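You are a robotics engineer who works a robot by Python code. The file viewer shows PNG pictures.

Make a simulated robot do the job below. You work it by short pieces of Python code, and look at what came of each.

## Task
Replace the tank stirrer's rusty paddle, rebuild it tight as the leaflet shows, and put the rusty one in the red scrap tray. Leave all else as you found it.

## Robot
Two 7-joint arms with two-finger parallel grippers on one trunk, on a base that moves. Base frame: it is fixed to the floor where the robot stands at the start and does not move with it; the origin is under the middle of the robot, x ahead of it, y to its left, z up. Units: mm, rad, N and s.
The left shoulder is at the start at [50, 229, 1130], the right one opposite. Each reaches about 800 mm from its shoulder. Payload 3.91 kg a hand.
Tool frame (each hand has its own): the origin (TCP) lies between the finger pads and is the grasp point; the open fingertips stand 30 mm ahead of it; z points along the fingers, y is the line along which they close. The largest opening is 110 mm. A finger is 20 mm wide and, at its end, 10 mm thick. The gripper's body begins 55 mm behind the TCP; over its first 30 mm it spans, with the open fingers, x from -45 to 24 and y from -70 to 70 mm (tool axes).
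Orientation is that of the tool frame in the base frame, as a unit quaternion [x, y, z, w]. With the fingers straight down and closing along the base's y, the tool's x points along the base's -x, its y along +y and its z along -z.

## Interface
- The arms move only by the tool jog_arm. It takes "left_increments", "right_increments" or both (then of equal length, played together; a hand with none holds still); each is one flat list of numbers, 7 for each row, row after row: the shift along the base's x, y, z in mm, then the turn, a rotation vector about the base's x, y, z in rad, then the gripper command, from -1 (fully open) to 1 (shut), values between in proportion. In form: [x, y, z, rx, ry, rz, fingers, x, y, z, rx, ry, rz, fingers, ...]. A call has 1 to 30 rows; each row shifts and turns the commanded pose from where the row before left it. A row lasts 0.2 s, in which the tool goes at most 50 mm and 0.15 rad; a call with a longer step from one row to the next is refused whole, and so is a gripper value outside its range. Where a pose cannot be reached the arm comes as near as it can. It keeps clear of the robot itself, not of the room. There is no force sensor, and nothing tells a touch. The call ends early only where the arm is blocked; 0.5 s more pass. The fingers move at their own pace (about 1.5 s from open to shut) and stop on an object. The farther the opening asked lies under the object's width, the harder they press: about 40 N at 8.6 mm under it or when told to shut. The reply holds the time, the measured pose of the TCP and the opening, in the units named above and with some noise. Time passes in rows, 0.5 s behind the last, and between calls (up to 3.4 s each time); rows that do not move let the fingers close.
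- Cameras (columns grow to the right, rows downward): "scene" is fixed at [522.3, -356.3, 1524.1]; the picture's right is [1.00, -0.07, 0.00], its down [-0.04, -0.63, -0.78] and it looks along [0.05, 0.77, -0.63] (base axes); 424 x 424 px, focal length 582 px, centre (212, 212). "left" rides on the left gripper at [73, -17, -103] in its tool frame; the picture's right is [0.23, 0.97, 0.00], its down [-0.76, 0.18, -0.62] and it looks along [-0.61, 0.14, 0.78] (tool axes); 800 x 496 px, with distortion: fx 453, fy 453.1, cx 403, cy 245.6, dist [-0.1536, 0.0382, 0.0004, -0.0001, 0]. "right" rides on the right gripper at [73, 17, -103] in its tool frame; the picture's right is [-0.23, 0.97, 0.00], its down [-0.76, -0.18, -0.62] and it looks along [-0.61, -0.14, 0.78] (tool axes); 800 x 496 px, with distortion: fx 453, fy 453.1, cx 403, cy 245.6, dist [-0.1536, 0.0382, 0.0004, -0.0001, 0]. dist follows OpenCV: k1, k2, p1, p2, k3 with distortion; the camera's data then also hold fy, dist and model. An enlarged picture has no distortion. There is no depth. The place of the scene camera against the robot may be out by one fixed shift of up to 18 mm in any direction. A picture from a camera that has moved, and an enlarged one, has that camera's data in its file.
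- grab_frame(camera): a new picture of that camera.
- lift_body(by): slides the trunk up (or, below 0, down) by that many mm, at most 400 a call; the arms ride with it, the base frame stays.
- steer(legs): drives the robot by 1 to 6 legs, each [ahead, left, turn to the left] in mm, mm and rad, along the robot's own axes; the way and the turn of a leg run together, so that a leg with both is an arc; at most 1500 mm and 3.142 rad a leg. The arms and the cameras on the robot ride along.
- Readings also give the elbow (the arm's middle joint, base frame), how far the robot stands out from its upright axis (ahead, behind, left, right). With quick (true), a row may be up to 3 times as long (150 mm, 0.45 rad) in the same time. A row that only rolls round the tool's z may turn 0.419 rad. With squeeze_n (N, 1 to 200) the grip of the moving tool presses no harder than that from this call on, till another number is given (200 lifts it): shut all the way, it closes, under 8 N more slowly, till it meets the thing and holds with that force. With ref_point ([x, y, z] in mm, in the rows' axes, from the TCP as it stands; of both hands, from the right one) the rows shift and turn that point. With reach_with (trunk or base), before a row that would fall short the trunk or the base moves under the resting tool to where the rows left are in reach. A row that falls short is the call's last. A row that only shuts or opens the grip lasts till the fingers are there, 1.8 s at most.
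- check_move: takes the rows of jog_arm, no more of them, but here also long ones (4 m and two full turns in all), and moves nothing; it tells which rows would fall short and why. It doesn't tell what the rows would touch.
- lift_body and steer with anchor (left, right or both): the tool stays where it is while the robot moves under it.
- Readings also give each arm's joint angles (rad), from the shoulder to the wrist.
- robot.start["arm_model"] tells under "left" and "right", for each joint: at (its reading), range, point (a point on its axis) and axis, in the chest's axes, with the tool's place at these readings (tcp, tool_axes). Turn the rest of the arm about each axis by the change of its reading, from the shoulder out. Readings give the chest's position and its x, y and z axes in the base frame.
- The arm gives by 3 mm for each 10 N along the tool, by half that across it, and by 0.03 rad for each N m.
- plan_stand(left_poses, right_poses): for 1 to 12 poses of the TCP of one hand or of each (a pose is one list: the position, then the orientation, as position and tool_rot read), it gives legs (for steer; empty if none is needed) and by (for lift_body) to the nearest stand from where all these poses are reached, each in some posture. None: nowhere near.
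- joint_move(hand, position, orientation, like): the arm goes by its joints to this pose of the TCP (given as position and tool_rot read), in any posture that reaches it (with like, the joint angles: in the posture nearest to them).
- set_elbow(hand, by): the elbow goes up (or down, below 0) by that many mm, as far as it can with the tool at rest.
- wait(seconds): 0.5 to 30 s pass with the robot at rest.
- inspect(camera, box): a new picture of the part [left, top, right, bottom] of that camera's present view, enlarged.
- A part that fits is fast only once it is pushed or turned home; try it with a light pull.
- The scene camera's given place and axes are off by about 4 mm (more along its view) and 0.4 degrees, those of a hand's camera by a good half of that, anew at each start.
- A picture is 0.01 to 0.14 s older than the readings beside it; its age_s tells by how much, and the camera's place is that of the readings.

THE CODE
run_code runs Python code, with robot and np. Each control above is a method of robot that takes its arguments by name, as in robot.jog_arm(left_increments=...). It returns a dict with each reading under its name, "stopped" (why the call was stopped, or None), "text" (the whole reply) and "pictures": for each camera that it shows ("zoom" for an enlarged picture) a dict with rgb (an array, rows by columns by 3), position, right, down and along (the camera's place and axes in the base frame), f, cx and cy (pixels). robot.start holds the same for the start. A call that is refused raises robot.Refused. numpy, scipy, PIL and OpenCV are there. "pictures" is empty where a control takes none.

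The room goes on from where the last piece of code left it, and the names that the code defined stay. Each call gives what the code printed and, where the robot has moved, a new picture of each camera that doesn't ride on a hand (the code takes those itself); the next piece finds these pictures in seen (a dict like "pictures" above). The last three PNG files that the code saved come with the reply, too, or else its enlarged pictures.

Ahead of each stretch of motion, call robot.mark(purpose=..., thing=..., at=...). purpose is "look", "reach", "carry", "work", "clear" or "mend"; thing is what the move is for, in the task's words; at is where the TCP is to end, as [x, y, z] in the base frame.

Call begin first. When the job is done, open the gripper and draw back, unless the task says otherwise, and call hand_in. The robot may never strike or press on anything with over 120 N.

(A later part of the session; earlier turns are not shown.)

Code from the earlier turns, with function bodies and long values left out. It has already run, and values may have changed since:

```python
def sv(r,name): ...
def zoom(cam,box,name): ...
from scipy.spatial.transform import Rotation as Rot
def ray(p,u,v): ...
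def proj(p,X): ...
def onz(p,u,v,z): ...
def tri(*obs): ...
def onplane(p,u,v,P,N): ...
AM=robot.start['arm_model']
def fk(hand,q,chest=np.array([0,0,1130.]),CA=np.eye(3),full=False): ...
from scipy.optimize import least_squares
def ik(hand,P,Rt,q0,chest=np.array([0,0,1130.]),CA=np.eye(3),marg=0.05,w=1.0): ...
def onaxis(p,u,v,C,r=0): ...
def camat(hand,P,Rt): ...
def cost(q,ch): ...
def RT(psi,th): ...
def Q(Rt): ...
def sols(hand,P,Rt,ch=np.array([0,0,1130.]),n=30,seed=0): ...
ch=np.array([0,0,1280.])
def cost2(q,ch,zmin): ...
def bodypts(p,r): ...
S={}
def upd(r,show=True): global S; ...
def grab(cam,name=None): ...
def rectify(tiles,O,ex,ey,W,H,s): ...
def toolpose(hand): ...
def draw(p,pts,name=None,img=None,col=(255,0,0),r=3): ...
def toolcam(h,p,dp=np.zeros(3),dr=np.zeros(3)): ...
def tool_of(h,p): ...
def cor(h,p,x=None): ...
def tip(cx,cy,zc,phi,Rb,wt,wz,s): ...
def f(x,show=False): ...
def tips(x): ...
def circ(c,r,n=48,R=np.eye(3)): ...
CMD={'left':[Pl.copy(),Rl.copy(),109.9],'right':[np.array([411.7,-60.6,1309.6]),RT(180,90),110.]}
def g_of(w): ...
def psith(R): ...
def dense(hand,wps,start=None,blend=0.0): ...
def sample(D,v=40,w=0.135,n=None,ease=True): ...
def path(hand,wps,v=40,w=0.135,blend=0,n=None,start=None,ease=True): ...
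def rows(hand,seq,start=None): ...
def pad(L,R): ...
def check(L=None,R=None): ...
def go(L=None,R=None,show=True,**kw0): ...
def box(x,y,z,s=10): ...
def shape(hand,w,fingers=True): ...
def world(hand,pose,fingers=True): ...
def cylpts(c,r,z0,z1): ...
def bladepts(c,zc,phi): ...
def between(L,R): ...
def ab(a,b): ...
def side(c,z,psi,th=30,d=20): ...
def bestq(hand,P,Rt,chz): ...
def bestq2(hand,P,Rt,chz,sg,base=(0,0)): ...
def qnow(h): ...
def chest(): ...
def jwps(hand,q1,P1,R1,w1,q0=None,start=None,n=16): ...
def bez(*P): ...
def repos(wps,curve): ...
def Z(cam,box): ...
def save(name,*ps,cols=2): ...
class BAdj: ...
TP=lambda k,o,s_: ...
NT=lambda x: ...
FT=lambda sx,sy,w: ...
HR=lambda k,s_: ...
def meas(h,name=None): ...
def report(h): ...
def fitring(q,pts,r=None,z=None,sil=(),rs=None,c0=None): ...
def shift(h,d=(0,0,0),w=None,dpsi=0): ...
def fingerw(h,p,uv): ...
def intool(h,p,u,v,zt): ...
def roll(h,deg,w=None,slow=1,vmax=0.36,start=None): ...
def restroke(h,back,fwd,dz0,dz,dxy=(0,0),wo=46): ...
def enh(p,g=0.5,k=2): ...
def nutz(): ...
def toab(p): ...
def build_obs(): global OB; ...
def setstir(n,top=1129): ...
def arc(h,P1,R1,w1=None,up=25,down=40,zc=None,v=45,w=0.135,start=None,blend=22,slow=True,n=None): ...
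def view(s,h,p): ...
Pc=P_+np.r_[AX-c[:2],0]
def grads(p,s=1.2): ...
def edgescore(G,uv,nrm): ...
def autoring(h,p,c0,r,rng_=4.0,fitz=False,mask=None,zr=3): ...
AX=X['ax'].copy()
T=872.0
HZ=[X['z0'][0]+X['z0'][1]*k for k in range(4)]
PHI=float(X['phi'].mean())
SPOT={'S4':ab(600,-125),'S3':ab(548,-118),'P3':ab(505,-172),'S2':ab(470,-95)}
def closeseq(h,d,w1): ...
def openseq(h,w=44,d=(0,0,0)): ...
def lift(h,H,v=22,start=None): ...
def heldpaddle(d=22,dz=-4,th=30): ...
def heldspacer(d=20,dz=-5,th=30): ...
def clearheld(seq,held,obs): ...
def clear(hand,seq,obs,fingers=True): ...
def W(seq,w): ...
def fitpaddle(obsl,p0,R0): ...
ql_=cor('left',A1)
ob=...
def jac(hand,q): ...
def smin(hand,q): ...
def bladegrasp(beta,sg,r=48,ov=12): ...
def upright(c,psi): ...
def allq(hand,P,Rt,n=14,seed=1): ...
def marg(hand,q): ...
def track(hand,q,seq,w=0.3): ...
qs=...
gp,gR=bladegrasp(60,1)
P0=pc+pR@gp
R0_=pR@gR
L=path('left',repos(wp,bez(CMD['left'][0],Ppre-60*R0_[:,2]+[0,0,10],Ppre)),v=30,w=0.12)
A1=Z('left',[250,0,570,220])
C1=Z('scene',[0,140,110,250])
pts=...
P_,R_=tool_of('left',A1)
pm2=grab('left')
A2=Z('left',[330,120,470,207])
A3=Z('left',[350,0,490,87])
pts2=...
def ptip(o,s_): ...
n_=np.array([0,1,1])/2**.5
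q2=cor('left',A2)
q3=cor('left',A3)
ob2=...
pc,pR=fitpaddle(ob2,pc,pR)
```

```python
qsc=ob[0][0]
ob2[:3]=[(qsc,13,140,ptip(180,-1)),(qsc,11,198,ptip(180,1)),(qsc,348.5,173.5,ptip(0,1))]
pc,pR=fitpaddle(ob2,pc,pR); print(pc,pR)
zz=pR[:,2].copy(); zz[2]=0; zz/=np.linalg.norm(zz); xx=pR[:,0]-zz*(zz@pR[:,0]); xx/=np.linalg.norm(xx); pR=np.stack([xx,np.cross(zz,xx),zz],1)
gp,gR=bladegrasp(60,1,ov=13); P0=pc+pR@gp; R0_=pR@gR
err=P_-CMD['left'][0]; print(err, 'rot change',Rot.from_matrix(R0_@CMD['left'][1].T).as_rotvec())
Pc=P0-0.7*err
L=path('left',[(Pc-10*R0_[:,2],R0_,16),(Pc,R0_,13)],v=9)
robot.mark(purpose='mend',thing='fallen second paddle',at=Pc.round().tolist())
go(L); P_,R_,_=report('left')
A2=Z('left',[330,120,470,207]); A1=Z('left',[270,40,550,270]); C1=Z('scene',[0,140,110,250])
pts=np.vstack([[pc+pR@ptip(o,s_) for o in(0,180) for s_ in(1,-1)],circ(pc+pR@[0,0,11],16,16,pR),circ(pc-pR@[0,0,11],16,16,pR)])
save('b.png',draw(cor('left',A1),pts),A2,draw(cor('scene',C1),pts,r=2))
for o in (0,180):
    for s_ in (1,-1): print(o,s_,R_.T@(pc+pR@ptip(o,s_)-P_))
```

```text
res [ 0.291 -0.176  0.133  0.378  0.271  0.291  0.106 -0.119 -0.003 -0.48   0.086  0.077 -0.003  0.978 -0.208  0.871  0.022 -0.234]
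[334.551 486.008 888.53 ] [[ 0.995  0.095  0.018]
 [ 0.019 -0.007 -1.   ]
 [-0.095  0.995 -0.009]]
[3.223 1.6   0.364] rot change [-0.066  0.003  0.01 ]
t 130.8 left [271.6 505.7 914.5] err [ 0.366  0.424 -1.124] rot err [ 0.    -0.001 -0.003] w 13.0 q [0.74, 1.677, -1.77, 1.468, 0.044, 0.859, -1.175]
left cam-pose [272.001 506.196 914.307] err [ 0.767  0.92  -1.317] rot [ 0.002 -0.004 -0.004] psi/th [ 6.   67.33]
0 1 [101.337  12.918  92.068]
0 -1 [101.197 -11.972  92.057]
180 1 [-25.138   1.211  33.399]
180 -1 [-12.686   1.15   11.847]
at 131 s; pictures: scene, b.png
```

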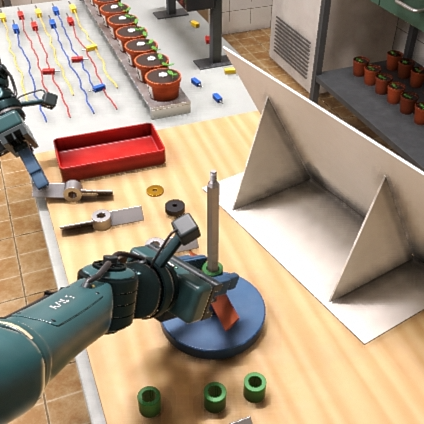

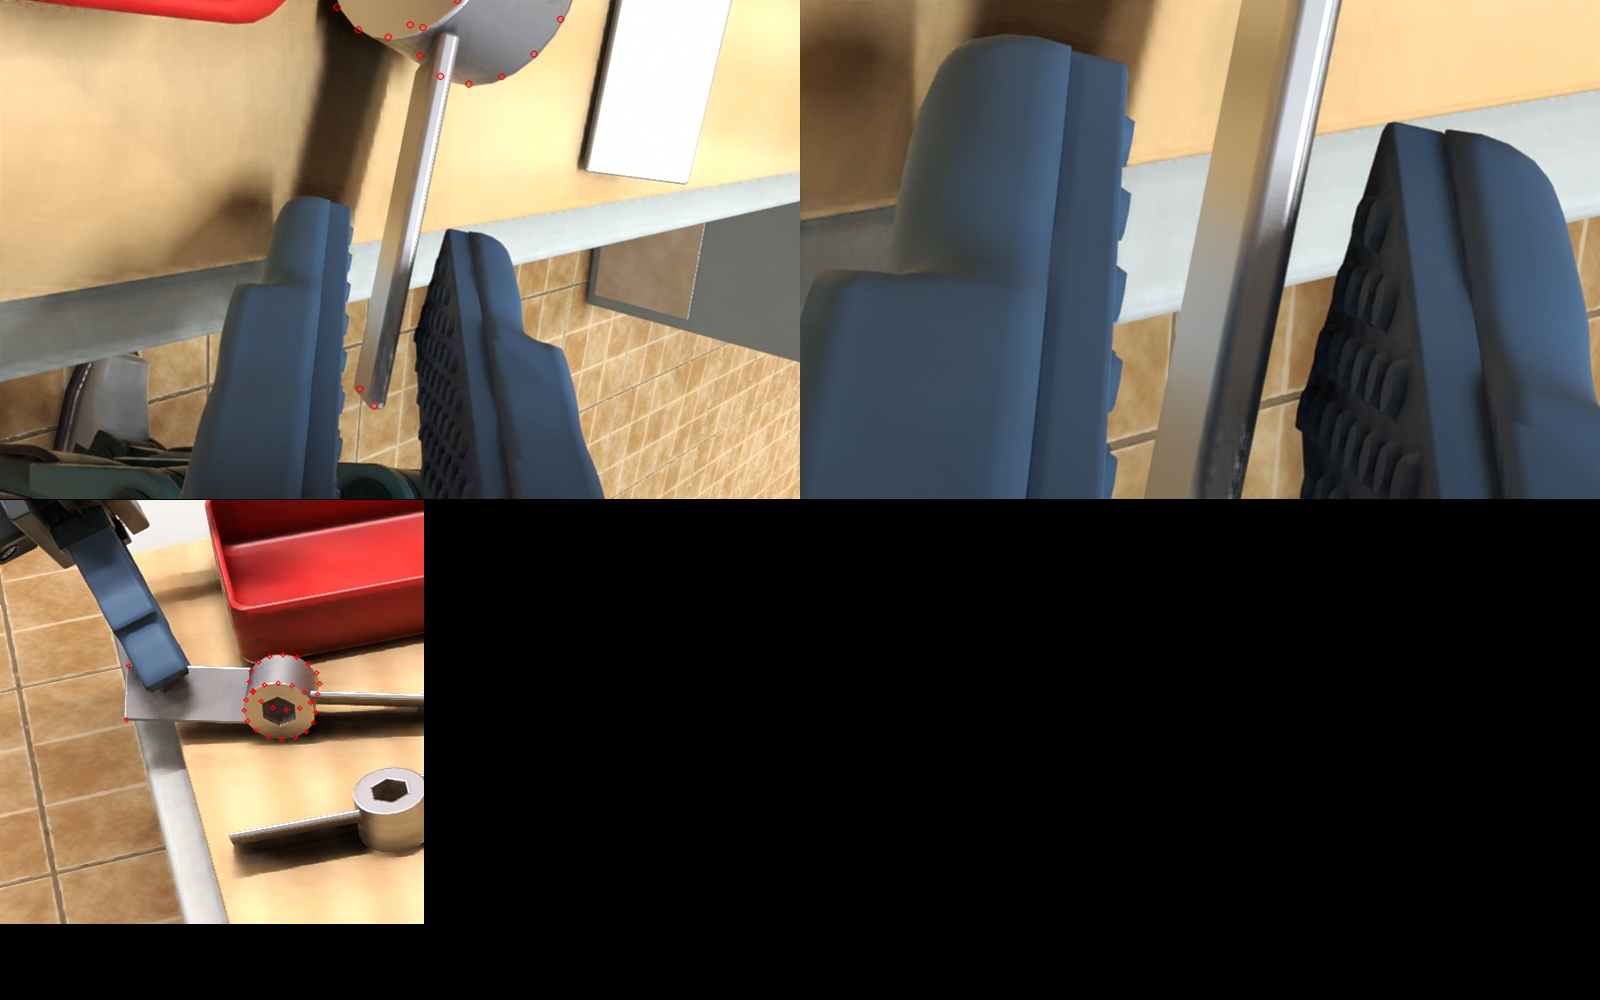

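```python
d=CMD['left'][1]@np.array([0,1.1,0])
go([shift('left',d,9),shift('left',d,6),shift('left',d,0),shift('left',d,0),shift('left',d,0)])
a=CMD['left']; go([[a[0]+[0,0,z],a[1],0] for z in (3,9,18,28,34)]); P_,R_,_=report('left')
A1=Z('left',[300,0,580,230]); C1=Z('scene',[0,130,120,250])
gp2=gR.T@(np.zeros(3)-gp)   # paddle centre in tool frame, as planned
pRt=gR.T; pc2=P_+R_@np.array([44.3,0,57.3]); print(gp2)
def ppts(pc,pR): return np.vstack([[pc+pR@ptip(o,s_) for o in(0,180) for s_ in(1,-1)],circ(pc+pR@[0,0,11],16,16,pR),circ(pc-pR@[0,0,11],16,16,pR)])
pts=ppts(pc2,R_@pRt)
save('b.png',draw(cor('left',A1),pts),draw(cor('scene',C1),pts,r=2))
```

```text
t 132.0 left [271.9 504.1 913.8] err [ 0.578 -0.399 -2.599] rot err [ 0.001 -0.003 -0.006] w 2.1 q [0.742, 1.679, -1.766, 1.473, 0.038, 0.855, -1.169]
t 133.5 left [272.6 504.9 950.4] err [1.278 0.401 0.001] rot err [ 0.005 -0.003 -0.003] w 2.1 q [0.744, 1.775, -1.689, 1.564, -0.047, 0.859, -1.068]
left cam-pose [272.296 504.819 949.935] err [ 0.975  0.319 -0.464] rot [ 0.005 -0.004 -0.004] psi/th [ 5.95 67.33]
[39.369  0.    57.811]
at 133 s; pictures: scene, b.png
```

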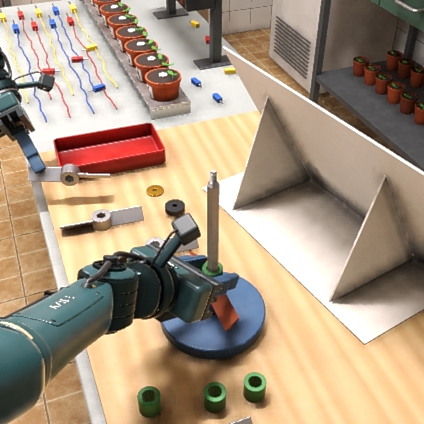

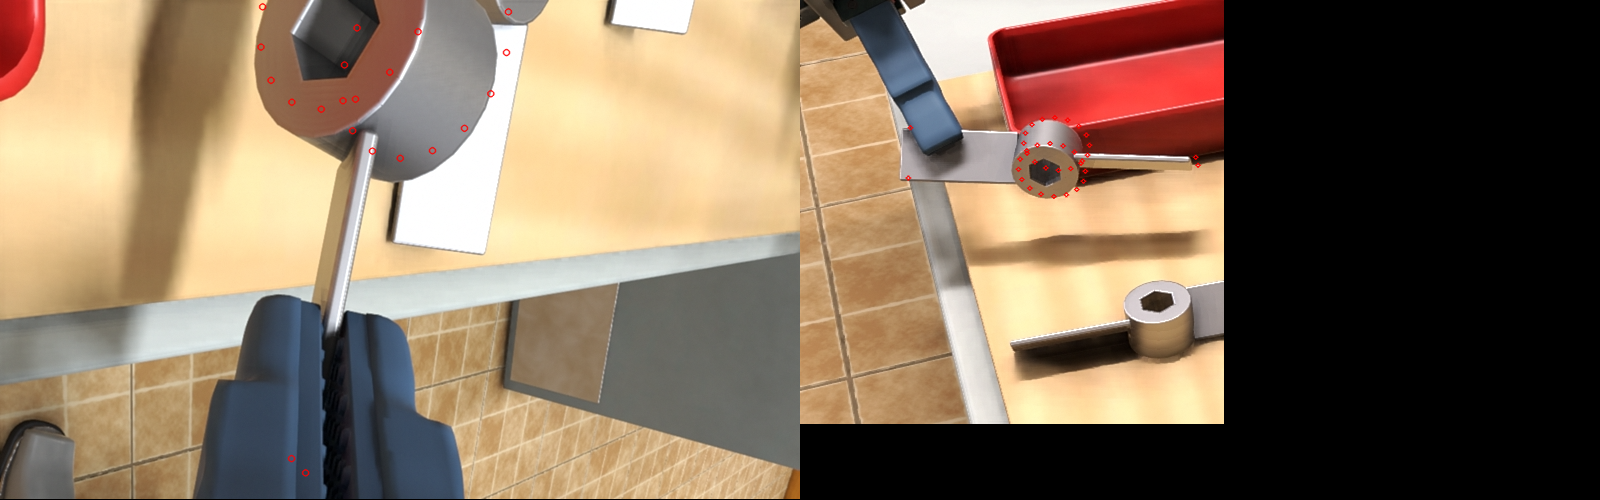

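```python
ctool=np.array([41.2,0,57.3]); uc,uR=upright(ab(492,345),-15); R1=uR@gR; P1=uc-R1@ctool
a=CMD['left']; c0=a[0]+a[1]@ctool; rv=Rot.from_matrix(R1@a[1].T).as_rotvec(); wp=[]
for t in np.linspace(0,1,13)[1:]:
    Rm=Rot.from_rotvec(rv*t).as_matrix()@a[1]; cc=c0+(uc+[0,0,16]-c0)*t+[0,0,18*np.sin(np.pi*t)]; wp.append((cc-Rm@ctool,Rm,0))
L=path('left',wp,v=20,w=0.09)
held=ctool+np.vstack([cylpts([0,0],16,-11,11),bladepts([0,0],0,0)])@gR
OB.pop('P2'); clear('left',W(L,2),OB); clearheld(L,held,{k:OB[k] for k in('tray','P4','table','washer')}); clear('left',[[P1,R1,2]],OB); r=check(L); assert 'every row' in r['text']
robot.mark(purpose='mend',thing='fallen second paddle',at=P1.round().tolist())
go(L); P_,R_,_=report('left')
A1=Z('left',[300,0,580,230]); C1=Z('scene',[10,130,140,260]); pts=ppts(P_+R_@ctool,R_@gR.T)
save('b.png',draw(cor('left',A1),pts),draw(cor('scene',C1),pts,r=2))
```

```text
left 20 {'tray': (33.4, 18), 'table': (18.4, 19), 'minz': 888.3}
held {'tray': (32.5, 19), 'P4': (26.6, 19), 'table': (16.5, 19), 'washer': (49.5, 19)}
left 1 {'tray': (33.4, 0), 'P4': (59.0, 0), 'table': (2.6, 0), 'minz': 872.3}
every row is in reach
t 137.8 left [296.9 474.8 919.8] err [ 1.191 -0.527 -0.223] rot err [ 0.004 -0.     0.   ] w 2.1 q [-0.771, 1.618, -0.351, 2.185, -0.328, -1.141, -1.911]
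left cam-pose [296.838 476.002 918.459] err [ 1.128  0.675 -1.564] rot [ 0.003 -0.    -0.002] psi/th [-15.17  60.07]
at 138 s; pictures: scene, b.png
```

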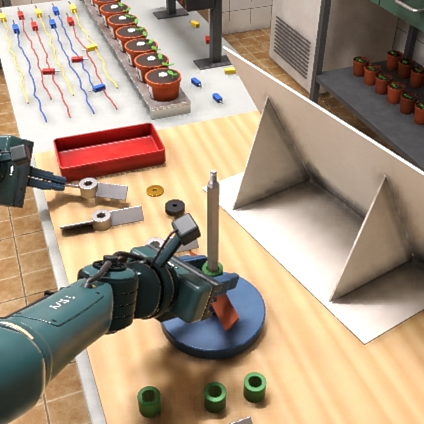

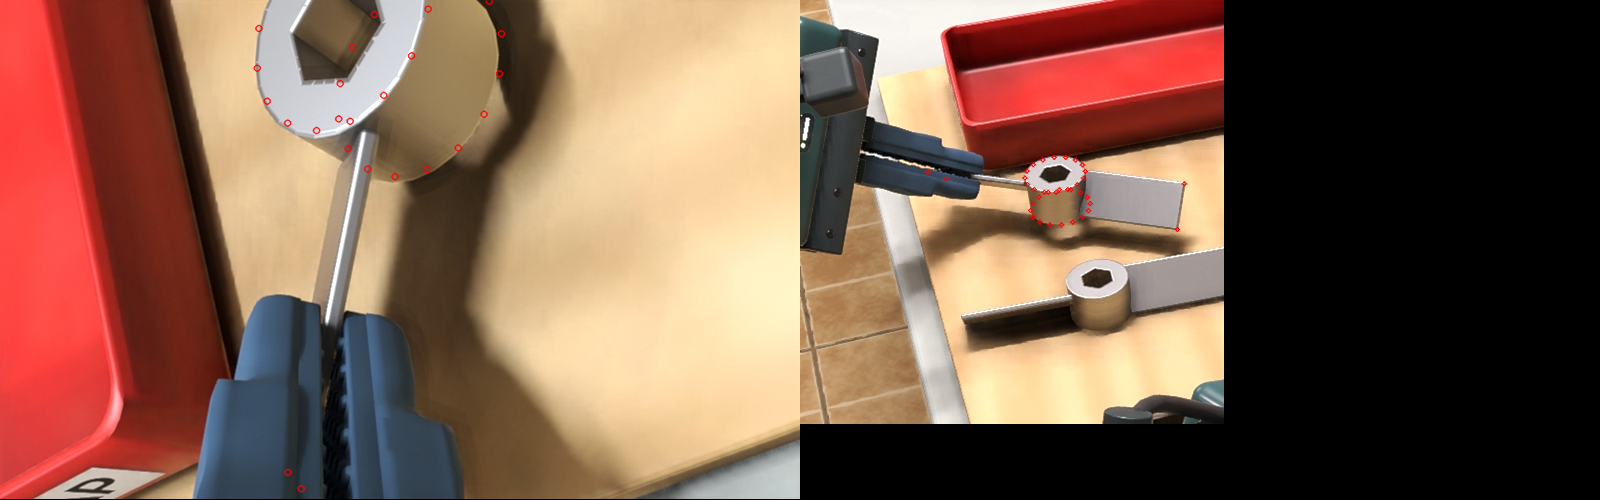

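```python
a=CMD['left']; nup=a[1][:,1]*np.sign(a[1][2,1])
L=[[a[0]-[0,0,z],a[1],0] for z in (4,9,12.5,14.5,15)]
b=L[-1]; L+=[[b[0],b[1],8],[b[0]+nup*1.2,b[1],8],[b[0]+nup*1.5,b[1],8]]
b=L[-1]; L+=[[b[0]-b[1][:,2]*s_,b[1],8] for s_ in (4,12,22,32,38)]
robot.mark(purpose='mend',thing='fallen second paddle',at=L[-1][0].round().tolist())
go(L); P_,R_,_=report('left')
pm=grab('left'); C1=Z('scene',[30,150,160,280]); save('b.png',pm,enh(C1,0.9,2))
```

```text
t 141.0 left [273.3 459.2 930.5] err [1.692 0.409 1.147] rot err [0.001 0.001 0.   ] w 8.7 q [-0.871, 1.7, -0.36, 2.271, -0.372, -1.248, -1.801]
left cam-pose [273.621 460.485 930.059] err [2.013 1.694 0.706] rot [ 0.002  0.001 -0.002] psi/th [-15.2   60.12]
at 141 s; pictures: scene, b.png
```

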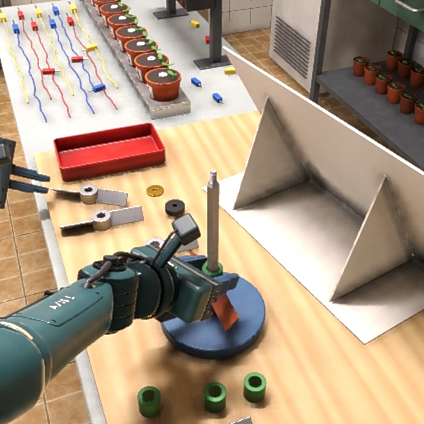

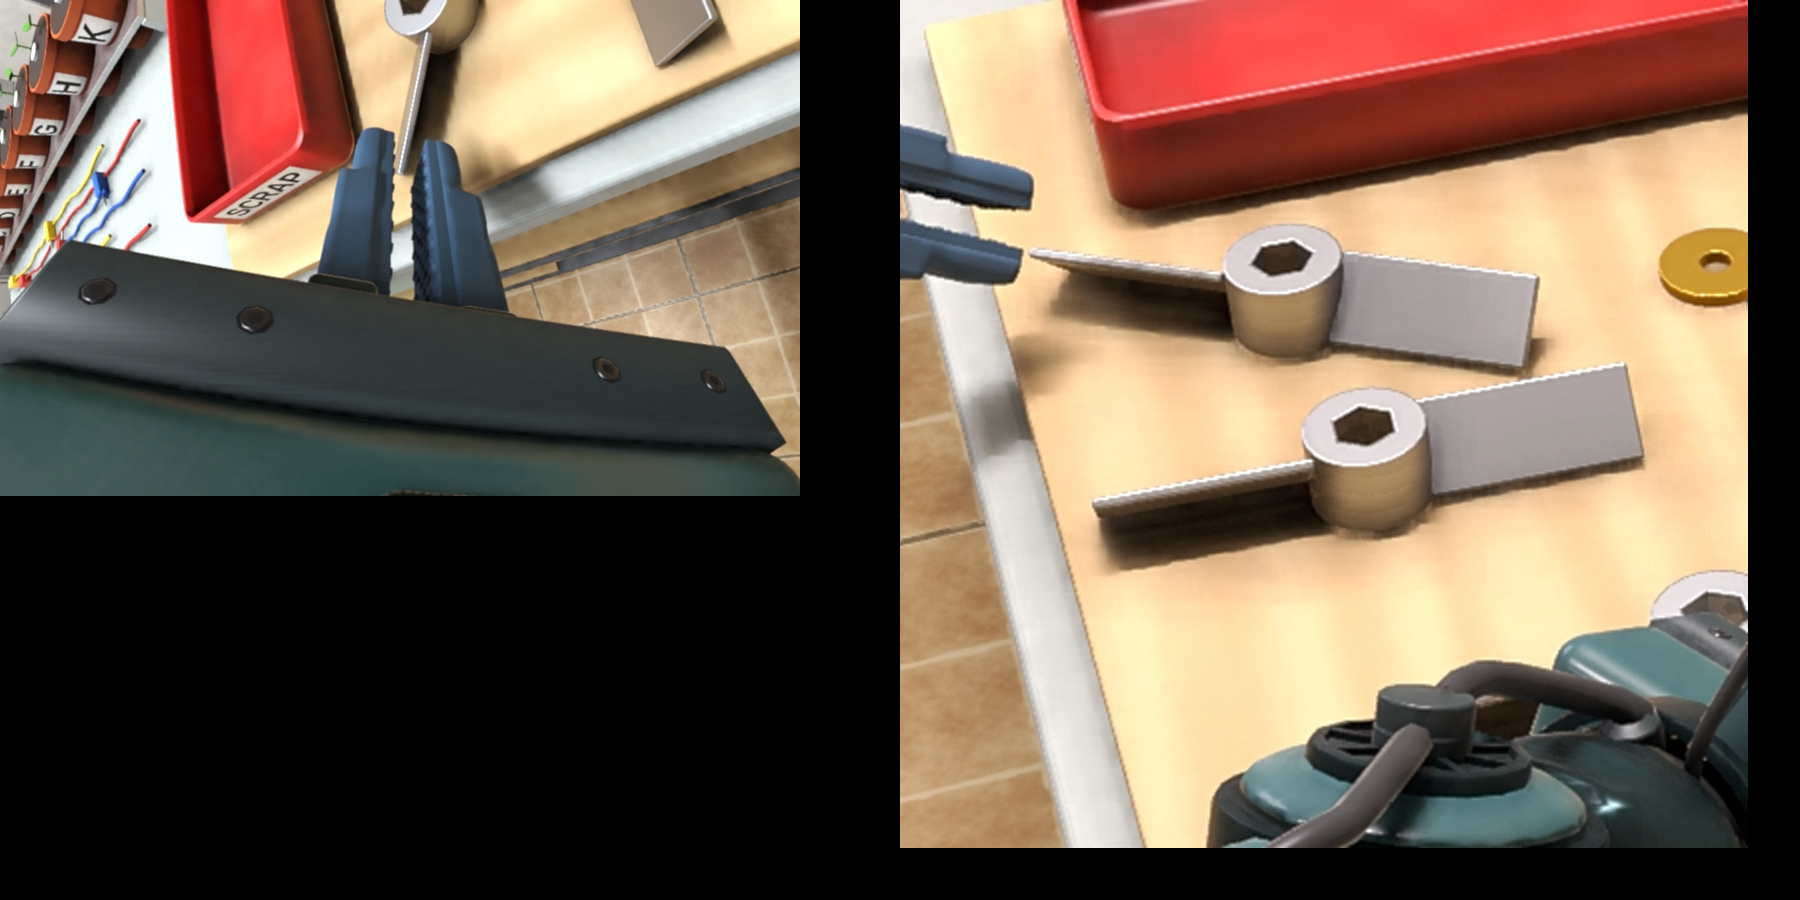

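```python
qsc=cor('scene',C1)
def fitflat(obsl,c0,phi0,z=None):
    def f(x):
        R_=Rot.from_rotvec([0,0,np.radians(x[2])]).as_matrix(); out=[]
        for q,u,v,pt in obsl:
            Xw=np.r_[x[:2],T+11 if z is None else z]+R_@np.array(pt,float); out+=list((proj(q,Xw)[0]-[u,v])*np.linalg.norm(Xw-q['position'])/q['f'])
        return np.array(out)
    s=least_squares(f,np.r_[c0,phi0],loss='soft_l1'); print('paddle',s.x,'res',np.abs(s.fun).max().round(2)); return s.x
P2p=fitflat([(qsc,191.5,129.5,(0,0,11)),(qsc,319,138.5,ptip(0,1)),(qsc,313,183,ptip(0,-1)),(qsc,66,126,ptip(180,1))],uc[:2],-15)
P4p=fitflat([(qsc,232,213,(0,0,11)),(qsc,362.5,183,ptip(0,1)),(qsc,371.5,228,ptip(0,-1)),(qsc,97.5,251,ptip(180,1))],SPOT['P4'],12)
OB['P2']=np.vstack([cylpts(P2p,16,T,T+22),bladepts(P2p,T+11,P2p[2])]); OB['P4']=np.vstack([cylpts(P4p,16,T,T+22),bladepts(P4p,T+11,P4p[2])])
report('right'); B1=Z('right',[280,90,560,264]); c2,im2=autoring('right',B1,np.r_[AX,HZ[0]+37],14); save('a.png',im2)
```

```text
paddle [363.353 481.063 -15.214] res 0.32
paddle [391.079 407.687  12.569] res 0.34
right cam-pose [556.299 181.952 971.115] err [ 3.94   0.419 -0.619] rot [0.001 0.002 0.001] psi/th [47.36 30.  ]
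right ring [565.301 193.773 969.734] score 0.77 in tool [ 6.199 -1.383 13.503]
at 141 s; pictures: a.png
```

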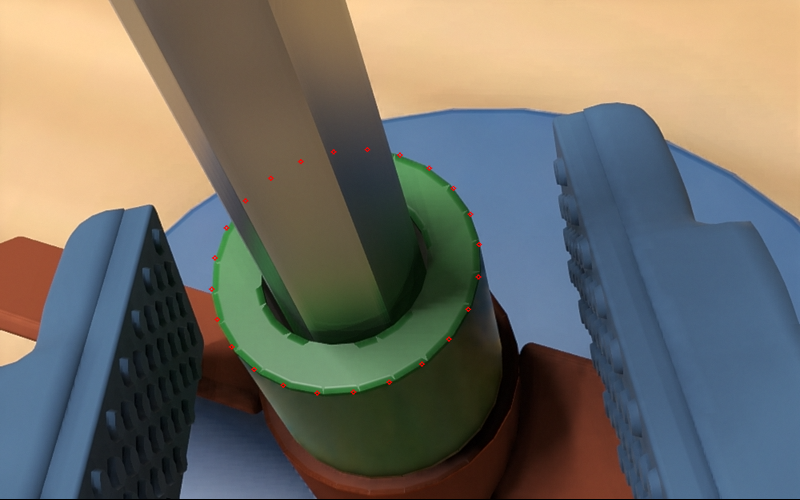

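```python
d=CMD['right'][1]@np.array([-0.3,-1.5,-1.5])
robot.mark(purpose='reach',thing='lowest spacer',at=(CMD['right'][0]+d).round().tolist())
go(R=closeseq('right',d,31))
R=lift('right',196,v=22); a=CMD['left']
Rw=RT(-15,38); qL,ep,er=ik('left',np.array([370,400,1040.]),Rw,np.array([0.3,1.3,-1.0,2.0,-0.5,-0.5,-1.3]),ch,w=0.1); print(qL,ep)
L=path('left',[(a[0]+[0,0,45],a[1],12),(np.array([370,400,1040.]),Rw,44)],v=25,w=0.11,blend=30,n=len(R))
clear('left',L,OB); between(L,W(R,26)); r=check(L,R); assert 'every row' in r['text']
robot.mark(purpose='work',thing='lowest spacer',at=R[-1][0].round().tolist())
go(L,R); report('right')
B3=Z('right',[280,90,560,264]); P_,R_=tool_of('right',B3); c3,im3=autoring('right',B3,P_+R_@[6.5,0,15],14,fitz=True); save('a.png',im3)
```

```text
t 142.8 right [552.2 181.2 972. ] err [ 1.926 -0.286 -0.224] rot err [-0.     0.001  0.002] w 25.7 q [1.421, -0.11, -2.138, 1.162, 0.108, -0.398, -1.351]
[ 0.43   1.904 -1.152  2.248 -0.472 -0.195 -1.152] 5.309007527801665e-05
left 12 {'tray': (57.5, 0), 'table': (36.1, 0), 'P2': (29.6, 0), 'minz': 908.0}
between hands 215.8 11
every row is in reach
t 145.7 left [ 371.4  399.9 1041.8] err [ 1.4 -0.1  1.8] rot err [ 0.007  0.002 -0.003] w 43.3 q [0.065, 1.984, -0.885, 2.248, -0.862, -0.297, -0.679]
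t 145.7 right [ 550.9  182.1 1169.9] err [0.626 0.614 1.676] rot err [0.002 0.003 0.001] w 25.1 q [2.049, -0.12, -2.232, 1.435, 0.689, -0.312, -1.396]
right cam-pose [ 550.907  181.838 1169.859] err [0.633 0.353 1.634] rot [0.003 0.003 0.002] psi/th [47.44 29.99]
right ring [ 562.962  195.769 1164.991] score 0.9 in tool [ 4.986 -0.525 18.383]
at 146 s; pictures: scene, a.png
```

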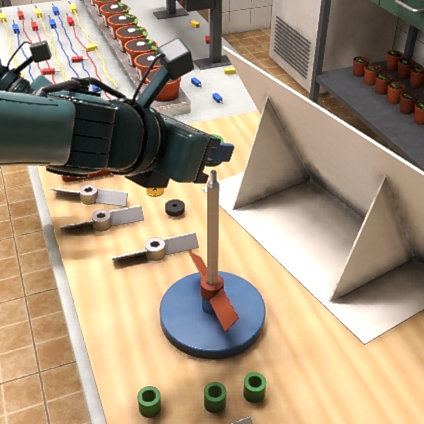

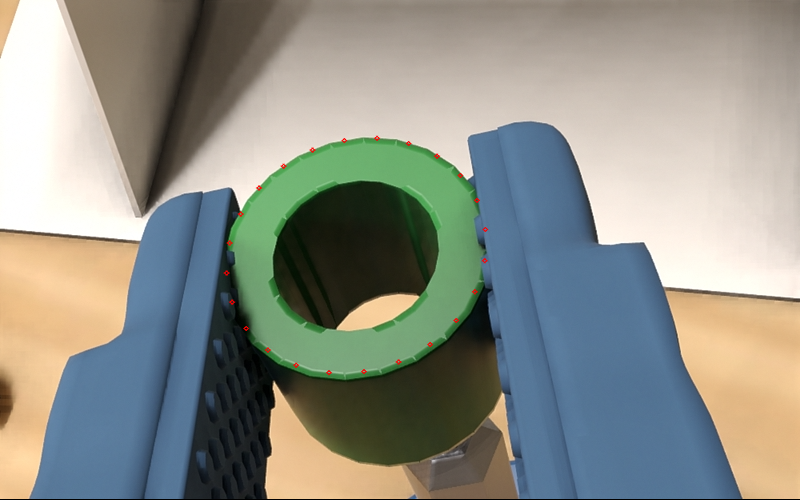

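```python
Pg,Rg=side(AX,HZ[0]+4.5,PHI+30,40,20); Ppre=Pg-55*Rg[:,2]
qL,ep,er=ik('left',Ppre,Rg,np.array([0.8,1.1,-1.3,1.5,-1.0,0.6,-1.0]),ch,w=0.1); print(qL,ep)
L=path('left',repos(jwps('left',qL,Ppre,Rg,46),bez(CMD['left'][0],Ppre-70*Rg[:,2],Ppre)),v=30,w=0.1)
b=CMD['right']; Pw=b[0]+[-35,-120,0]
R=path('right',[(b[0]+[0,0,4],b[1],0),(Pw,b[1],0)],v=25,blend=8,n=len(L))
clear('left',L,OB); clear('left',[[Pg,Rg,46]],OB); clear('left',[[Pg,Rg,34]],{'blade':bladepts(AX,HZ[0],PHI)}); between(L,W(R,26)); r=check(L,R); assert 'every row' in r['text']
robot.mark(purpose='reach',thing='rusty paddle',at=Pg.round().tolist())
go(L,R); P_,R_,pm=report('left')
A1=Z('left',[250,20,530,220]); c,im=autoring('left',A1,np.r_[AX,HZ[0]+10.8],15.9); C1=Z('scene',[130,150,290,310]); save('a.png',im,C1)
```

```text
[ 0.832  1.093 -1.19   1.774 -1.803  0.491 -0.185] 0.00011634864528663
left 10 {'stir': (18.9, 9), 'minz': 958.5}
left 1 {'stir': (7.0, 0), 'minz': 923.1}
left 1 {'blade': (5.5, 0), 'minz': 923.1}
between hands 135.5 9
every row is in reach
t 148.3 left [523.5 233.  987.3] err [ 1.893 -0.552  1.857] rot err [ 0.004 -0.003 -0.002] w 45.3 q [-1.166, 2.417, 0.326, 1.77, -1.408, -0.281, 0.051]
t 148.3 right [ 514.5   61.  1168. ] err [-0.774 -0.486 -0.224] rot err [-0.     0.001  0.002] w 25.1 q [2.068, 0.304, -2.203, 1.878, 0.442, -0.417, -1.382]
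left cam-pose [523.881 233.488 987.807] err [ 2.275 -0.064  2.364] rot [ 0.003 -0.002 -0.003] psi/th [-42.94  40.02]
left ring [563.587 194.301 943.534] score 0.73 in tool [ 1.952  1.788 71.171]
at 148 s; pictures: scene, a.png
```

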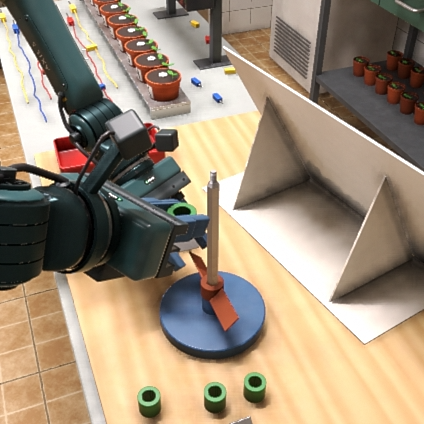

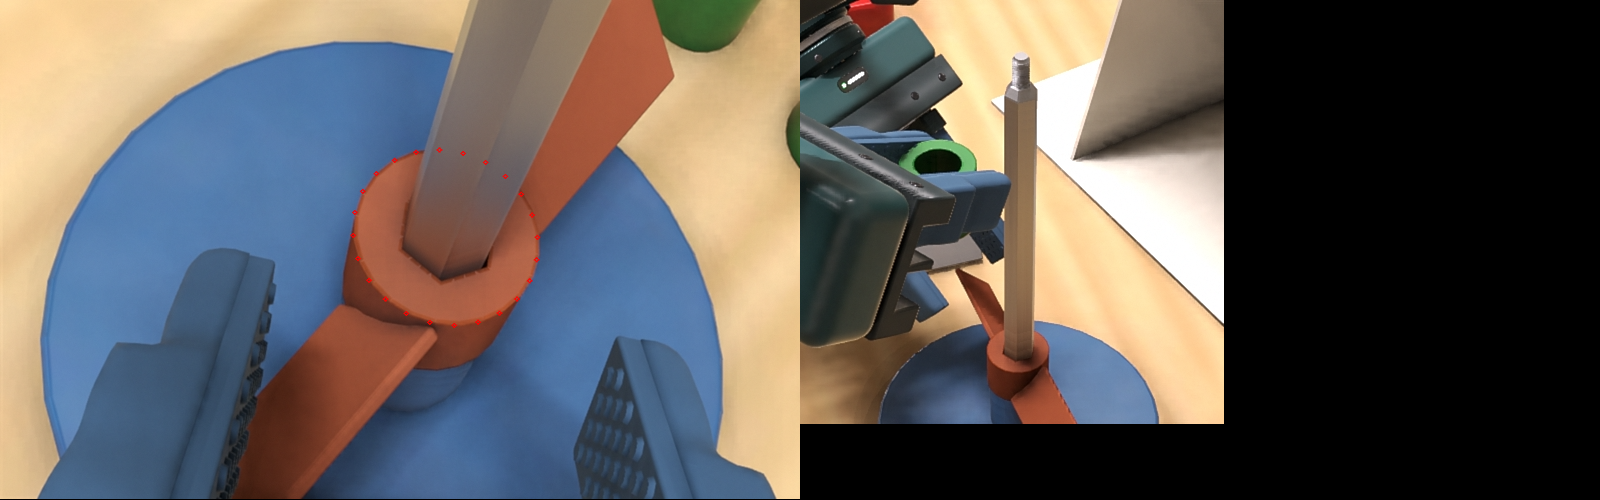

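```python
qn=qnow('left'); print(S['left_elbow'])
seq=[[Ppre+(Pg-Ppre)*t,Rg] for t in np.linspace(0,1,4)]+[[Pg+[0,0,z],Rg] for z in (50,100,150,215)]
rgL=np.array(AM['left']['range'])
def track2(hand,q,seq,marg=0.0,w=0.3):
    for p in seq:
        q,ep,er=ik(hand,p[0],p[1],q,ch,w=w,marg=marg); print(q.round(2),round(ep,1),round(er,3),fk(hand,q,ch,full=True)[2][3].round())
    return q
track2('left',qn,seq)
print()
for q0 in ([1.3,0.9,-1.9,1.77,-1.0,0.2,-0.8],[0.6,1.05,-0.9,1.77,-1.8,0.5,-0.2]):
    q1,ep,er=ik('left',Ppre,Rg,np.array(q0),ch,w=0.1); print('target',q1,ep)
    js=[list(fk('left',qn+(q1-qn)*t,ch))+[46] for t in np.linspace(0,1,11)]
    for p in js[::2]: print('   ',p[0],p[1][:,2])
    clear('left',js,OB)
```

```text
[273.9, 431.8, 1358.3]
[-1.15  2.46  0.28  1.77 -1.39 -0.33  0.07] 0.0 0.0 [ 280.  421. 1361.]
[-1.15  2.57  0.21  1.75 -1.34 -0.41  0.11] 8.5 0.007 [ 298.  394. 1369.]
[-1.15  2.57  0.24  1.75 -1.32 -0.37  0.1 ] 24.7 0.018 [ 298.  394. 1369.]
[-1.15  2.57  0.26  1.74 -1.3  -0.34  0.08] 41.2 0.028 [ 298.  394. 1369.]
[-1.15  2.57  0.31  1.7  -1.38 -0.3   0.18] 0.8 0.0 [ 298.  393. 1370.]
[-0.99  2.57  0.27  1.77 -1.52 -0.26  0.37] 0.0 0.0 [ 281.  393. 1407.]
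[-0.84  2.57  0.25  1.82 -1.82 -0.22  0.72] 0.0 0.0 [ 259.  394. 1440.]
[-0.67  2.57  0.24  1.83 -2.43 -0.22  1.4 ] 0.0 0.0 [ 228.  394. 1474.]

target [ 1.317  1.109 -1.81   1.774 -1.738  0.27  -0.065] 0.00018088527744827764
    [523.542 233.248 987.061] [ 0.563 -0.519 -0.643]
    [ 515.26   436.035 1057.786] [ 0.744 -0.189 -0.641]
    [ 457.176  526.759 1048.787] [ 0.78  -0.047 -0.624]
    [446.246 486.02  989.029] [ 0.764 -0.147 -0.628]
    [485.674 359.683 961.743] [ 0.696 -0.374 -0.613]
    [521.607 233.552 985.443] [ 0.563 -0.52  -0.643]
left 11 {'nut': (53.1, 7), 'spare': (44.7, 8), 'stir': (18.9, 10), 'P4': (56.4, 7), 'table': (59.6, 8), 'minz': 931.6}
target [ 0.641  1.041 -0.932  1.774 -1.844  0.596 -0.237] 3.333754114302612e-06
    [523.542 233.248 987.061] [ 0.563 -0.519 -0.643]
    [ 522.843  394.852 1040.299] [ 0.703 -0.255 -0.664]
    [ 482.889  480.76  1041.342] [ 0.734 -0.119 -0.668]
    [ 463.461  471.246 1000.599] [ 0.715 -0.158 -0.681]
    [485.75  376.923 969.299] [ 0.665 -0.328 -0.671]
    [521.607 233.552 985.443] [ 0.563 -0.52  -0.643]
left 11 {'nut': (55.5, 8), 'spare': (48.0, 8), 'stir': (18.9, 10), 'minz': 941.5}
at 148 s; pictures: none, as the robot has not moved
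```

```python
def sim(hand,q,start,seq,sub=4,Wt=None,verbose=False):
    q=np.array(q,float); rg=np.array(AM[hand]['range']); Wt=np.ones(7) if Wt is None else np.array(Wt,float); a=start; out=[]
    for b in seq:
        rv=Rot.from_matrix(b[1]@a[1].T).as_rotvec()
        for t in np.arange(1,sub+1)/sub:
            P=a[0]+(b[0]-a[0])*t; Rm=Rot.from_rotvec(rv*t).as_matrix()@a[1]
            for it in range(3):
                p,r=fk(hand,q,ch); e=np.r_[(P-p)/300,Rot.from_matrix(Rm@r.T).as_rotvec()]; J=jac(hand,q)*Wt
                q=q+Wt*(J.T@np.linalg.solve(J@J.T+1e-4*np.eye(6),e))
        out.append(q.copy()); a=b
    out=np.array(out)
    if verbose:
        for q_ in out: print('   ',q_.round(2),marg(hand,q_))
    return out
st=[np.array([370,400,1040.]),Rw,44]
o=sim('left',[0.065,1.984,-0.885,2.248,-0.862,-0.297,-0.679],st,L); print('pred',o[-1].round(2),'real',qn)
st=[np.array([545.045,197.98,1164.54]),RT(PHI+60,30),0]; Pt,Rt_=side(SPOT['P2'],T+16.2,14,30,22)
La=arc('left',Pt,Rt_,up=6,down=80,zc=[[470,330,1165],[380,450,1070]],blend=40,start=st)
o=sim('left',[0.806,0.848,-0.716,2.108,0.557,-1.194,-2.41],st,La,verbose=True); print('real end [0.494 1.552 -1.602 1.981 -0.796 -0.876 -0.742]')
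st=[np.array([558.86,212.82,1164.4]),RT(PHI,30),0]; Pt,Rt_=side(SPOT['P4'],T+14.8,12,30,22)
La=arc('left',Pt,Rt_,up=8,down=70,zc=[[500,320,1170],[420,385,1080]],blend=40,start=st)
o=sim('left',[1.529,1.007,-1.571,1.445,-0.66,0.927,-1.185],st,La); print(o[-1].round(2),'real end [-0.401 1.246 -0.511 2.023 -0.63 -0.791 -1.229]')
```

```text
pred [-1.36  2.18  0.7   1.77 -0.73 -0.02 -0.84] real [-1.166  2.417  0.326  1.77  -1.408 -0.281  0.051]
    [ 0.79  0.9  -0.68  2.15  0.58 -1.2  -2.39] 0.37
    [ 0.7   1.05 -0.61  2.22  0.61 -1.15 -2.34] 0.29
    [ 0.59  1.22 -0.54  2.28  0.65 -1.06 -2.27] 0.24
    [ 0.43  1.45 -0.48  2.32  0.64 -0.89 -2.13] 0.2
    [ 0.33  1.7  -0.56  2.34  0.47 -0.69 -1.83] 0.17
    [ 0.39  1.83 -0.78  2.35  0.21 -0.59 -1.56] 0.16
    [ 0.48  1.89 -1.01  2.34 -0.04 -0.53 -1.35] 0.18
    [ 0.57  1.91 -1.22  2.31 -0.28 -0.52 -1.16] 0.21
    [ 0.61  1.88 -1.4   2.27 -0.47 -0.58 -1.01] 0.25
    [ 0.6   1.8  -1.51  2.22 -0.6  -0.7  -0.91] 0.3
    [ 0.57  1.7  -1.59  2.13 -0.69 -0.79 -0.82] 0.38
    [ 0.54  1.58 -1.64  2.01 -0.77 -0.84 -0.75] 0.5
    [ 0.53  1.54 -1.65  1.97 -0.79 -0.86 -0.72] 0.55
    [ 0.53  1.53 -1.65  1.96 -0.8  -0.86 -0.72] 0.56
    [ 0.53  1.52 -1.65  1.95 -0.8  -0.86 -0.71] 0.56
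real end [0.494 1.552 -1.602 1.981 -0.796 -0.876 -0.742]
[ 2.51  2.33 -3.16  2.03 -3.54  0.56  1.28] real end [-0.401 1.246 -0.511 2.023 -0.63 -0.791 -1.229]
at 148 s; pictures: none, as the robot has not moved
```

```python
TRC=ab(556,459)
q1,ep,er=ik('left',Ppre,Rg,np.array([0.8,1.08,-1.15,1.77,-1.8,0.5,-0.2]),ch,w=0.1); print(q1)
for t in (0.35,0.45,0.55):
    qm=qn+(q1-qn)*t; print(t,qm,fk('left',qm,ch)[0])
st=[Ppre,Rg,46]; s1=path('left',[(Pg,Rg,46)],start=st,v=20); s2=lift('left',218,v=22,start=s1[-1])
o=sim('left',q1,st,s1+s2); print(o[len(s1)-1].round(2),o[-1].round(2))
for psi in (25,35,48):
    Pt,Rt_=side(TRC,T+18.5,psi,40,20)
    s3=arc('left',Pt,Rt_,up=6,down=70,zc=[[480,380,1170]],blend=40,start=s2[-1],v=30,w=0.1)
    o3=sim('left',o[-1],s2[-1],s3); print(psi,[ (x.round(2).tolist()) for x in o3[::5]],o3[-1].round(2),min(marg('left',x) for x in o3))
    clear('left',W(s3,30),OB); clear('left',[[Pt,Rt_,42]],OB)
    held=(np.vstack([cylpts([0,0],16,-11,11),bladepts([0,0],0,-30)])+20*RT(0,40)[:,2]+[0,0,-4.5])@RT(0,40); clearheld(s3,held,{k:OB[k] for k in('tray','board','stir')})
```

```text
[ 0.802  1.087 -1.15   1.774 -1.809  0.506 -0.192]
0.35 [-0.477  1.952 -0.191  1.771 -1.548 -0.005 -0.034] [ 489.103  479.482 1051.115]
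0.45 [-0.281  1.819 -0.338  1.772 -1.588  0.073 -0.059] [ 469.445  498.23  1036.496]
0.55 [-0.084  1.686 -0.486  1.772 -1.628  0.152 -0.083] [ 459.811  490.892 1013.298]
[ 0.81  0.92 -1.18  1.6  -1.86  0.49 -0.21] [ 1.17  1.02 -1.02  1.83 -1.71  0.94 -0.01]
25 [[1.17, 1.06, -1.01, 1.86, -1.72, 0.95, 0.03], [1.06, 1.5, -0.99, 2.09, -1.92, 0.83, 0.46], [0.93, 1.77, -1.24, 2.1, -2.31, 0.53, 0.91], [1.03, 1.77, -1.67, 1.89, -2.93, 0.4, 1.57], [1.1, 1.58, -2.02, 1.65, -3.53, 0.43, 2.27]] [ 1.1   1.57 -2.02  1.64 -3.54  0.43  2.28] -0.68
left 22 {'tray': (2.8, 20), 'stir': (25.6, 0), 'table': (4.6, 21), 'P2': (20.9, 21), 'minz': 876.4}
left 1 {'tray': (3.3, 0), 'table': (4.4, 0), 'P2': (20.9, 0), 'minz': 876.4}
held {'tray': (19.5, 20), 'board': (107.3, 8), 'stir': (18.9, 0)}
35 [[1.17, 1.05, -1.01, 1.86, -1.73, 0.95, 0.03], [1.07, 1.44, -0.99, 2.1, -1.99, 0.89, 0.54], [0.93, 1.72, -1.17, 2.15, -2.37, 0.7, 1.04], [0.89, 1.75, -1.48, 1.99, -2.86, 0.61, 1.61], [0.83, 1.56, -1.7, 1.71, -3.26, 0.61, 2.13]] [ 0.82  1.54 -1.71  1.69 -3.28  0.61  2.15] -0.42
left 23 {'tray': (0.7, 21), 'stir': (25.6, 0), 'table': (4.5, 22), 'P2': (10.7, 22), 'minz': 876.4}
left 1 {'tray': (1.9, 0), 'table': (4.5, 0), 'P2': (10.7, 0), 'minz': 876.4}
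held {'tray': (27.8, 21), 'board': (100.6, 9), 'stir': (19.0, 0)}
48 [[1.17, 1.05, -1.01, 1.86, -1.73, 0.95, 0.03], [1.09, 1.37, -0.99, 2.11, -2.05, 0.94, 0.6], [0.96, 1.63, -1.09, 2.19, -2.38, 0.91, 1.11], [0.83, 1.69, -1.33, 2.07, -2.77, 0.86, 1.63], [0.7, 1.52, -1.5, 1.75, -3.03, 0.85, 2.06]] [ 0.69  1.48 -1.51  1.71 -3.07  0.84  2.1 ] -0.21
left 24 {'tray': (1.5, 22), 'stir': (25.7, 0), 'table': (4.7, 23), 'P2': (13.4, 23), 'minz': 876.4}
left 1 {'tray': (2.3, 0), 'table': (4.4, 0), 'P2': (13.4, 0), 'minz': 876.4}
held {'tray': (28.0, 20), 'board': (93.2, 10), 'stir': (19.2, 0)}
at 148 s; pictures: none, as the robot has not moved
```

```python
def jline(hand,q1,w,q0=None,n=20):
    q0=qnow(hand) if q0 is None else q0; return [list(fk(hand,q0+(q1-q0)*t,ch))+[w] for t in np.linspace(0,1,n+1)]
def jm(hand,P,Rt,q):
    r=robot.joint_move(hand=hand,position=[float(x) for x in P],orientation=Q(Rt),like=[float(x) for x in q]); upd(r,False)
    CMD[hand]=[np.array(P,float),Rt.copy(),CMD[hand][2]]
    P_,R_=toolpose(hand); print('t',r['time_s'],'stopped',r['stopped'],hand,P_,'err',P_-P,'w',r[hand+'_width'],'q',r[hand+'_joint angles'],'wanted',np.round(q,2))
    if r['stopped']: raise RuntimeError(r['text'])
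    return r
q1,ep,er=ik('left',Ppre,Rg,np.array([1.0,1.08,-1.42,1.77,-1.8,0.4,-0.15]),ch,w=0.1)
qm=qn+(q1-qn)*0.42; Pm,Rm=fk('left',qm,ch); print(q1,qm,Pm)
clear('left',jline('left',qm,46),OB); clear('left',jline('left',q1,46,qm),OB)
robot.mark(purpose='reach',thing='rusty paddle',at=Pg.round().tolist())
jm('left',Pm,Rm,qm); jm('left',Ppre,Rg,q1); print(S['right_width'])
A1=Z('left',[250,20,530,220]); c,im=autoring('left',A1,np.r_[AX,HZ[0]+10.8],15.9); save('a.png',im,Z('right',[280,90,560,264]))
```

```text
[ 1.005  1.115 -1.413  1.774 -1.775  0.409 -0.143] [-0.254  1.87  -0.404  1.772 -1.562  0.009 -0.031] [ 466.996  509.467 1044.875]
left 21 {'stir': (21.2, 0), 'minz': 960.0}
left 21 {'nut': (52.4, 12), 'spare': (46.9, 15), 'stir': (15.3, 19), 'minz': 938.1}
t 150.7 stopped None left [ 466.6  509.7 1044.5] err [-0.396  0.233 -0.375] w 45.3 q [-0.227, 1.857, -0.417, 1.772, -1.487, 0.024, -0.124] wanted [-0.25  1.87 -0.4   1.77 -1.56  0.01 -0.03]
t 153.6 stopped None left [521.2 233.8 985.2] err [-0.407  0.248 -0.243] w 45.3 q [0.965, 1.115, -1.361, 1.777, -1.778, 0.424, -0.155] wanted [ 1.01  1.11 -1.41  1.77 -1.77  0.41 -0.14]
25.1
left ring [563.328 193.805 943.534] score 0.74 in tool [ 4.957  0.447 71.356]
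at 154 s; pictures: scene, a.png
```

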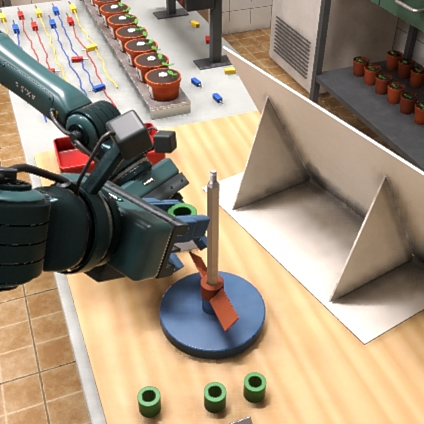

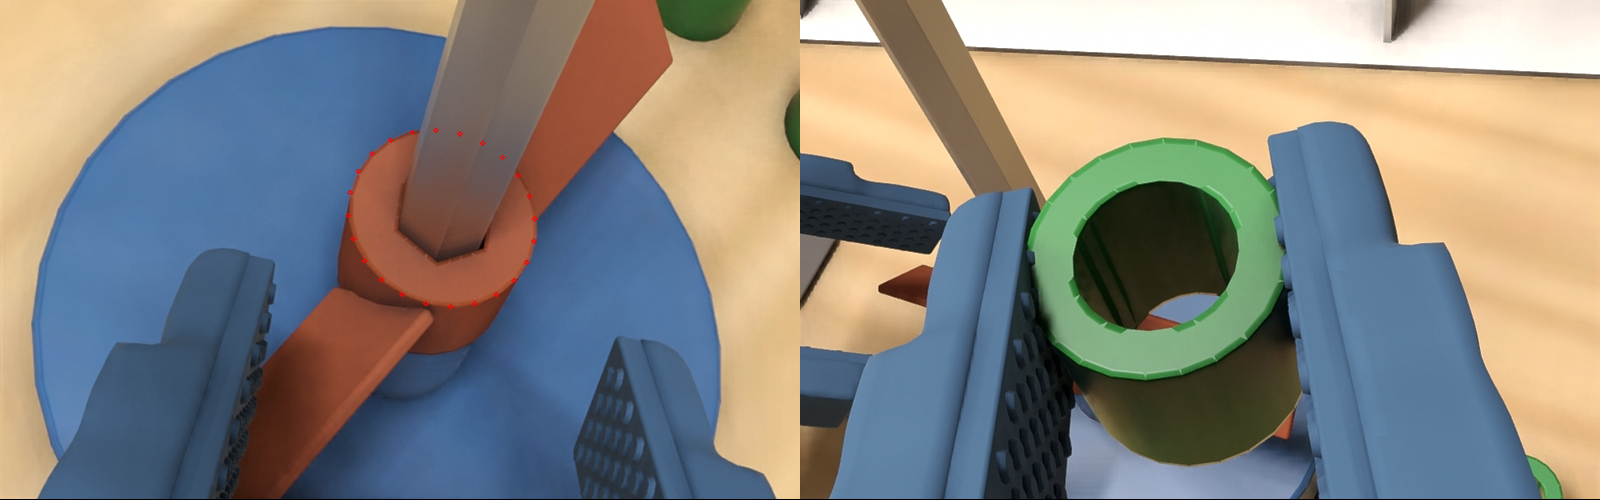

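```python
L=path('left',[(Pg+0.4*Rg[:,1],Rg,42)],v=16); r=check(L); assert 'every row' in r['text']
go(L); report('left')
A1=Z('left',[250,90,530,264]); c,im=autoring('left',A1,np.r_[AX,HZ[0]+10.8],15.9); C1=Z('scene',[130,130,290,290]); save('a.png',im,C1)
```

```text
every row is in reach
t 155.1 left [552.  207.2 948.9] err [-0.281  2.534 -1.19 ] rot err [-0.003 -0.002  0.   ] w 41.8 q [0.944, 0.948, -1.374, 1.604, -1.805, 0.398, -0.176]
left cam-pose [552.801 207.908 949.272] err [ 0.52   3.242 -0.818] rot [-0.002 -0.002 -0.004] psi/th [-42.96  39.82]
left ring [564.431 195.077 943.534] score 0.76 in tool [ 6.643  1.466 16.927]
at 155 s; pictures: scene, a.png
```

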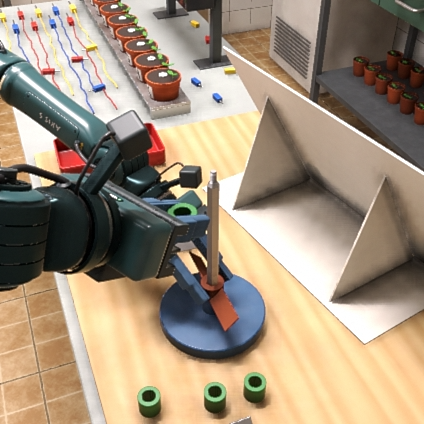

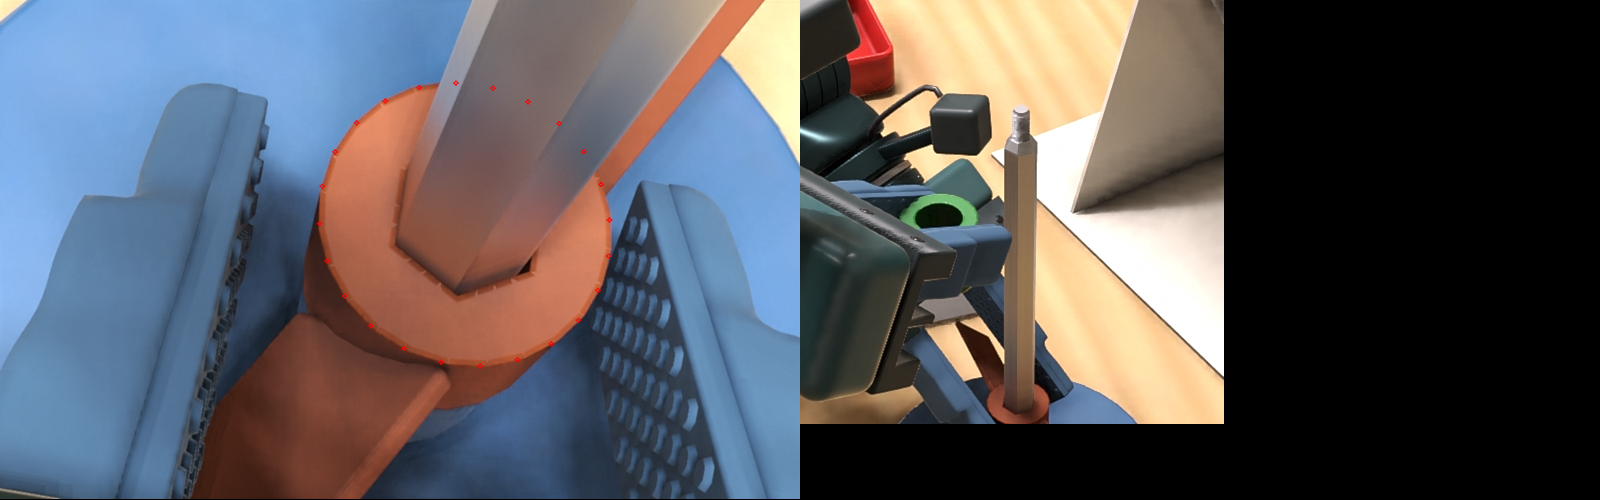

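```python
d=CMD['left'][1]@np.array([1.5,1.6,1.0])
go(closeseq('left',d,32)); report('left')
A2=Z('left',[250,90,530,264]); c,im=autoring('left',A2,np.r_[AX,HZ[0]+10.8],15.9); save('a.png',im)
```

```text
t 156.5 left [553.  203.7 948.6] err [ 0.534  1.383 -1.996] rot err [-0.001 -0.002  0.001] w 28.8 q [0.946, 0.941, -1.37, 1.606, -1.826, 0.403, -0.155]
left cam-pose [553.929 203.614 950.824] err [1.463 1.297 0.227] rot [-0.002 -0.006 -0.001] psi/th [-42.81  39.66]
left ring [564.529 193.78  943.534] score 0.59 in tool [ 3.617  0.029 15.784]
at 157 s; pictures: scene, a.png
```

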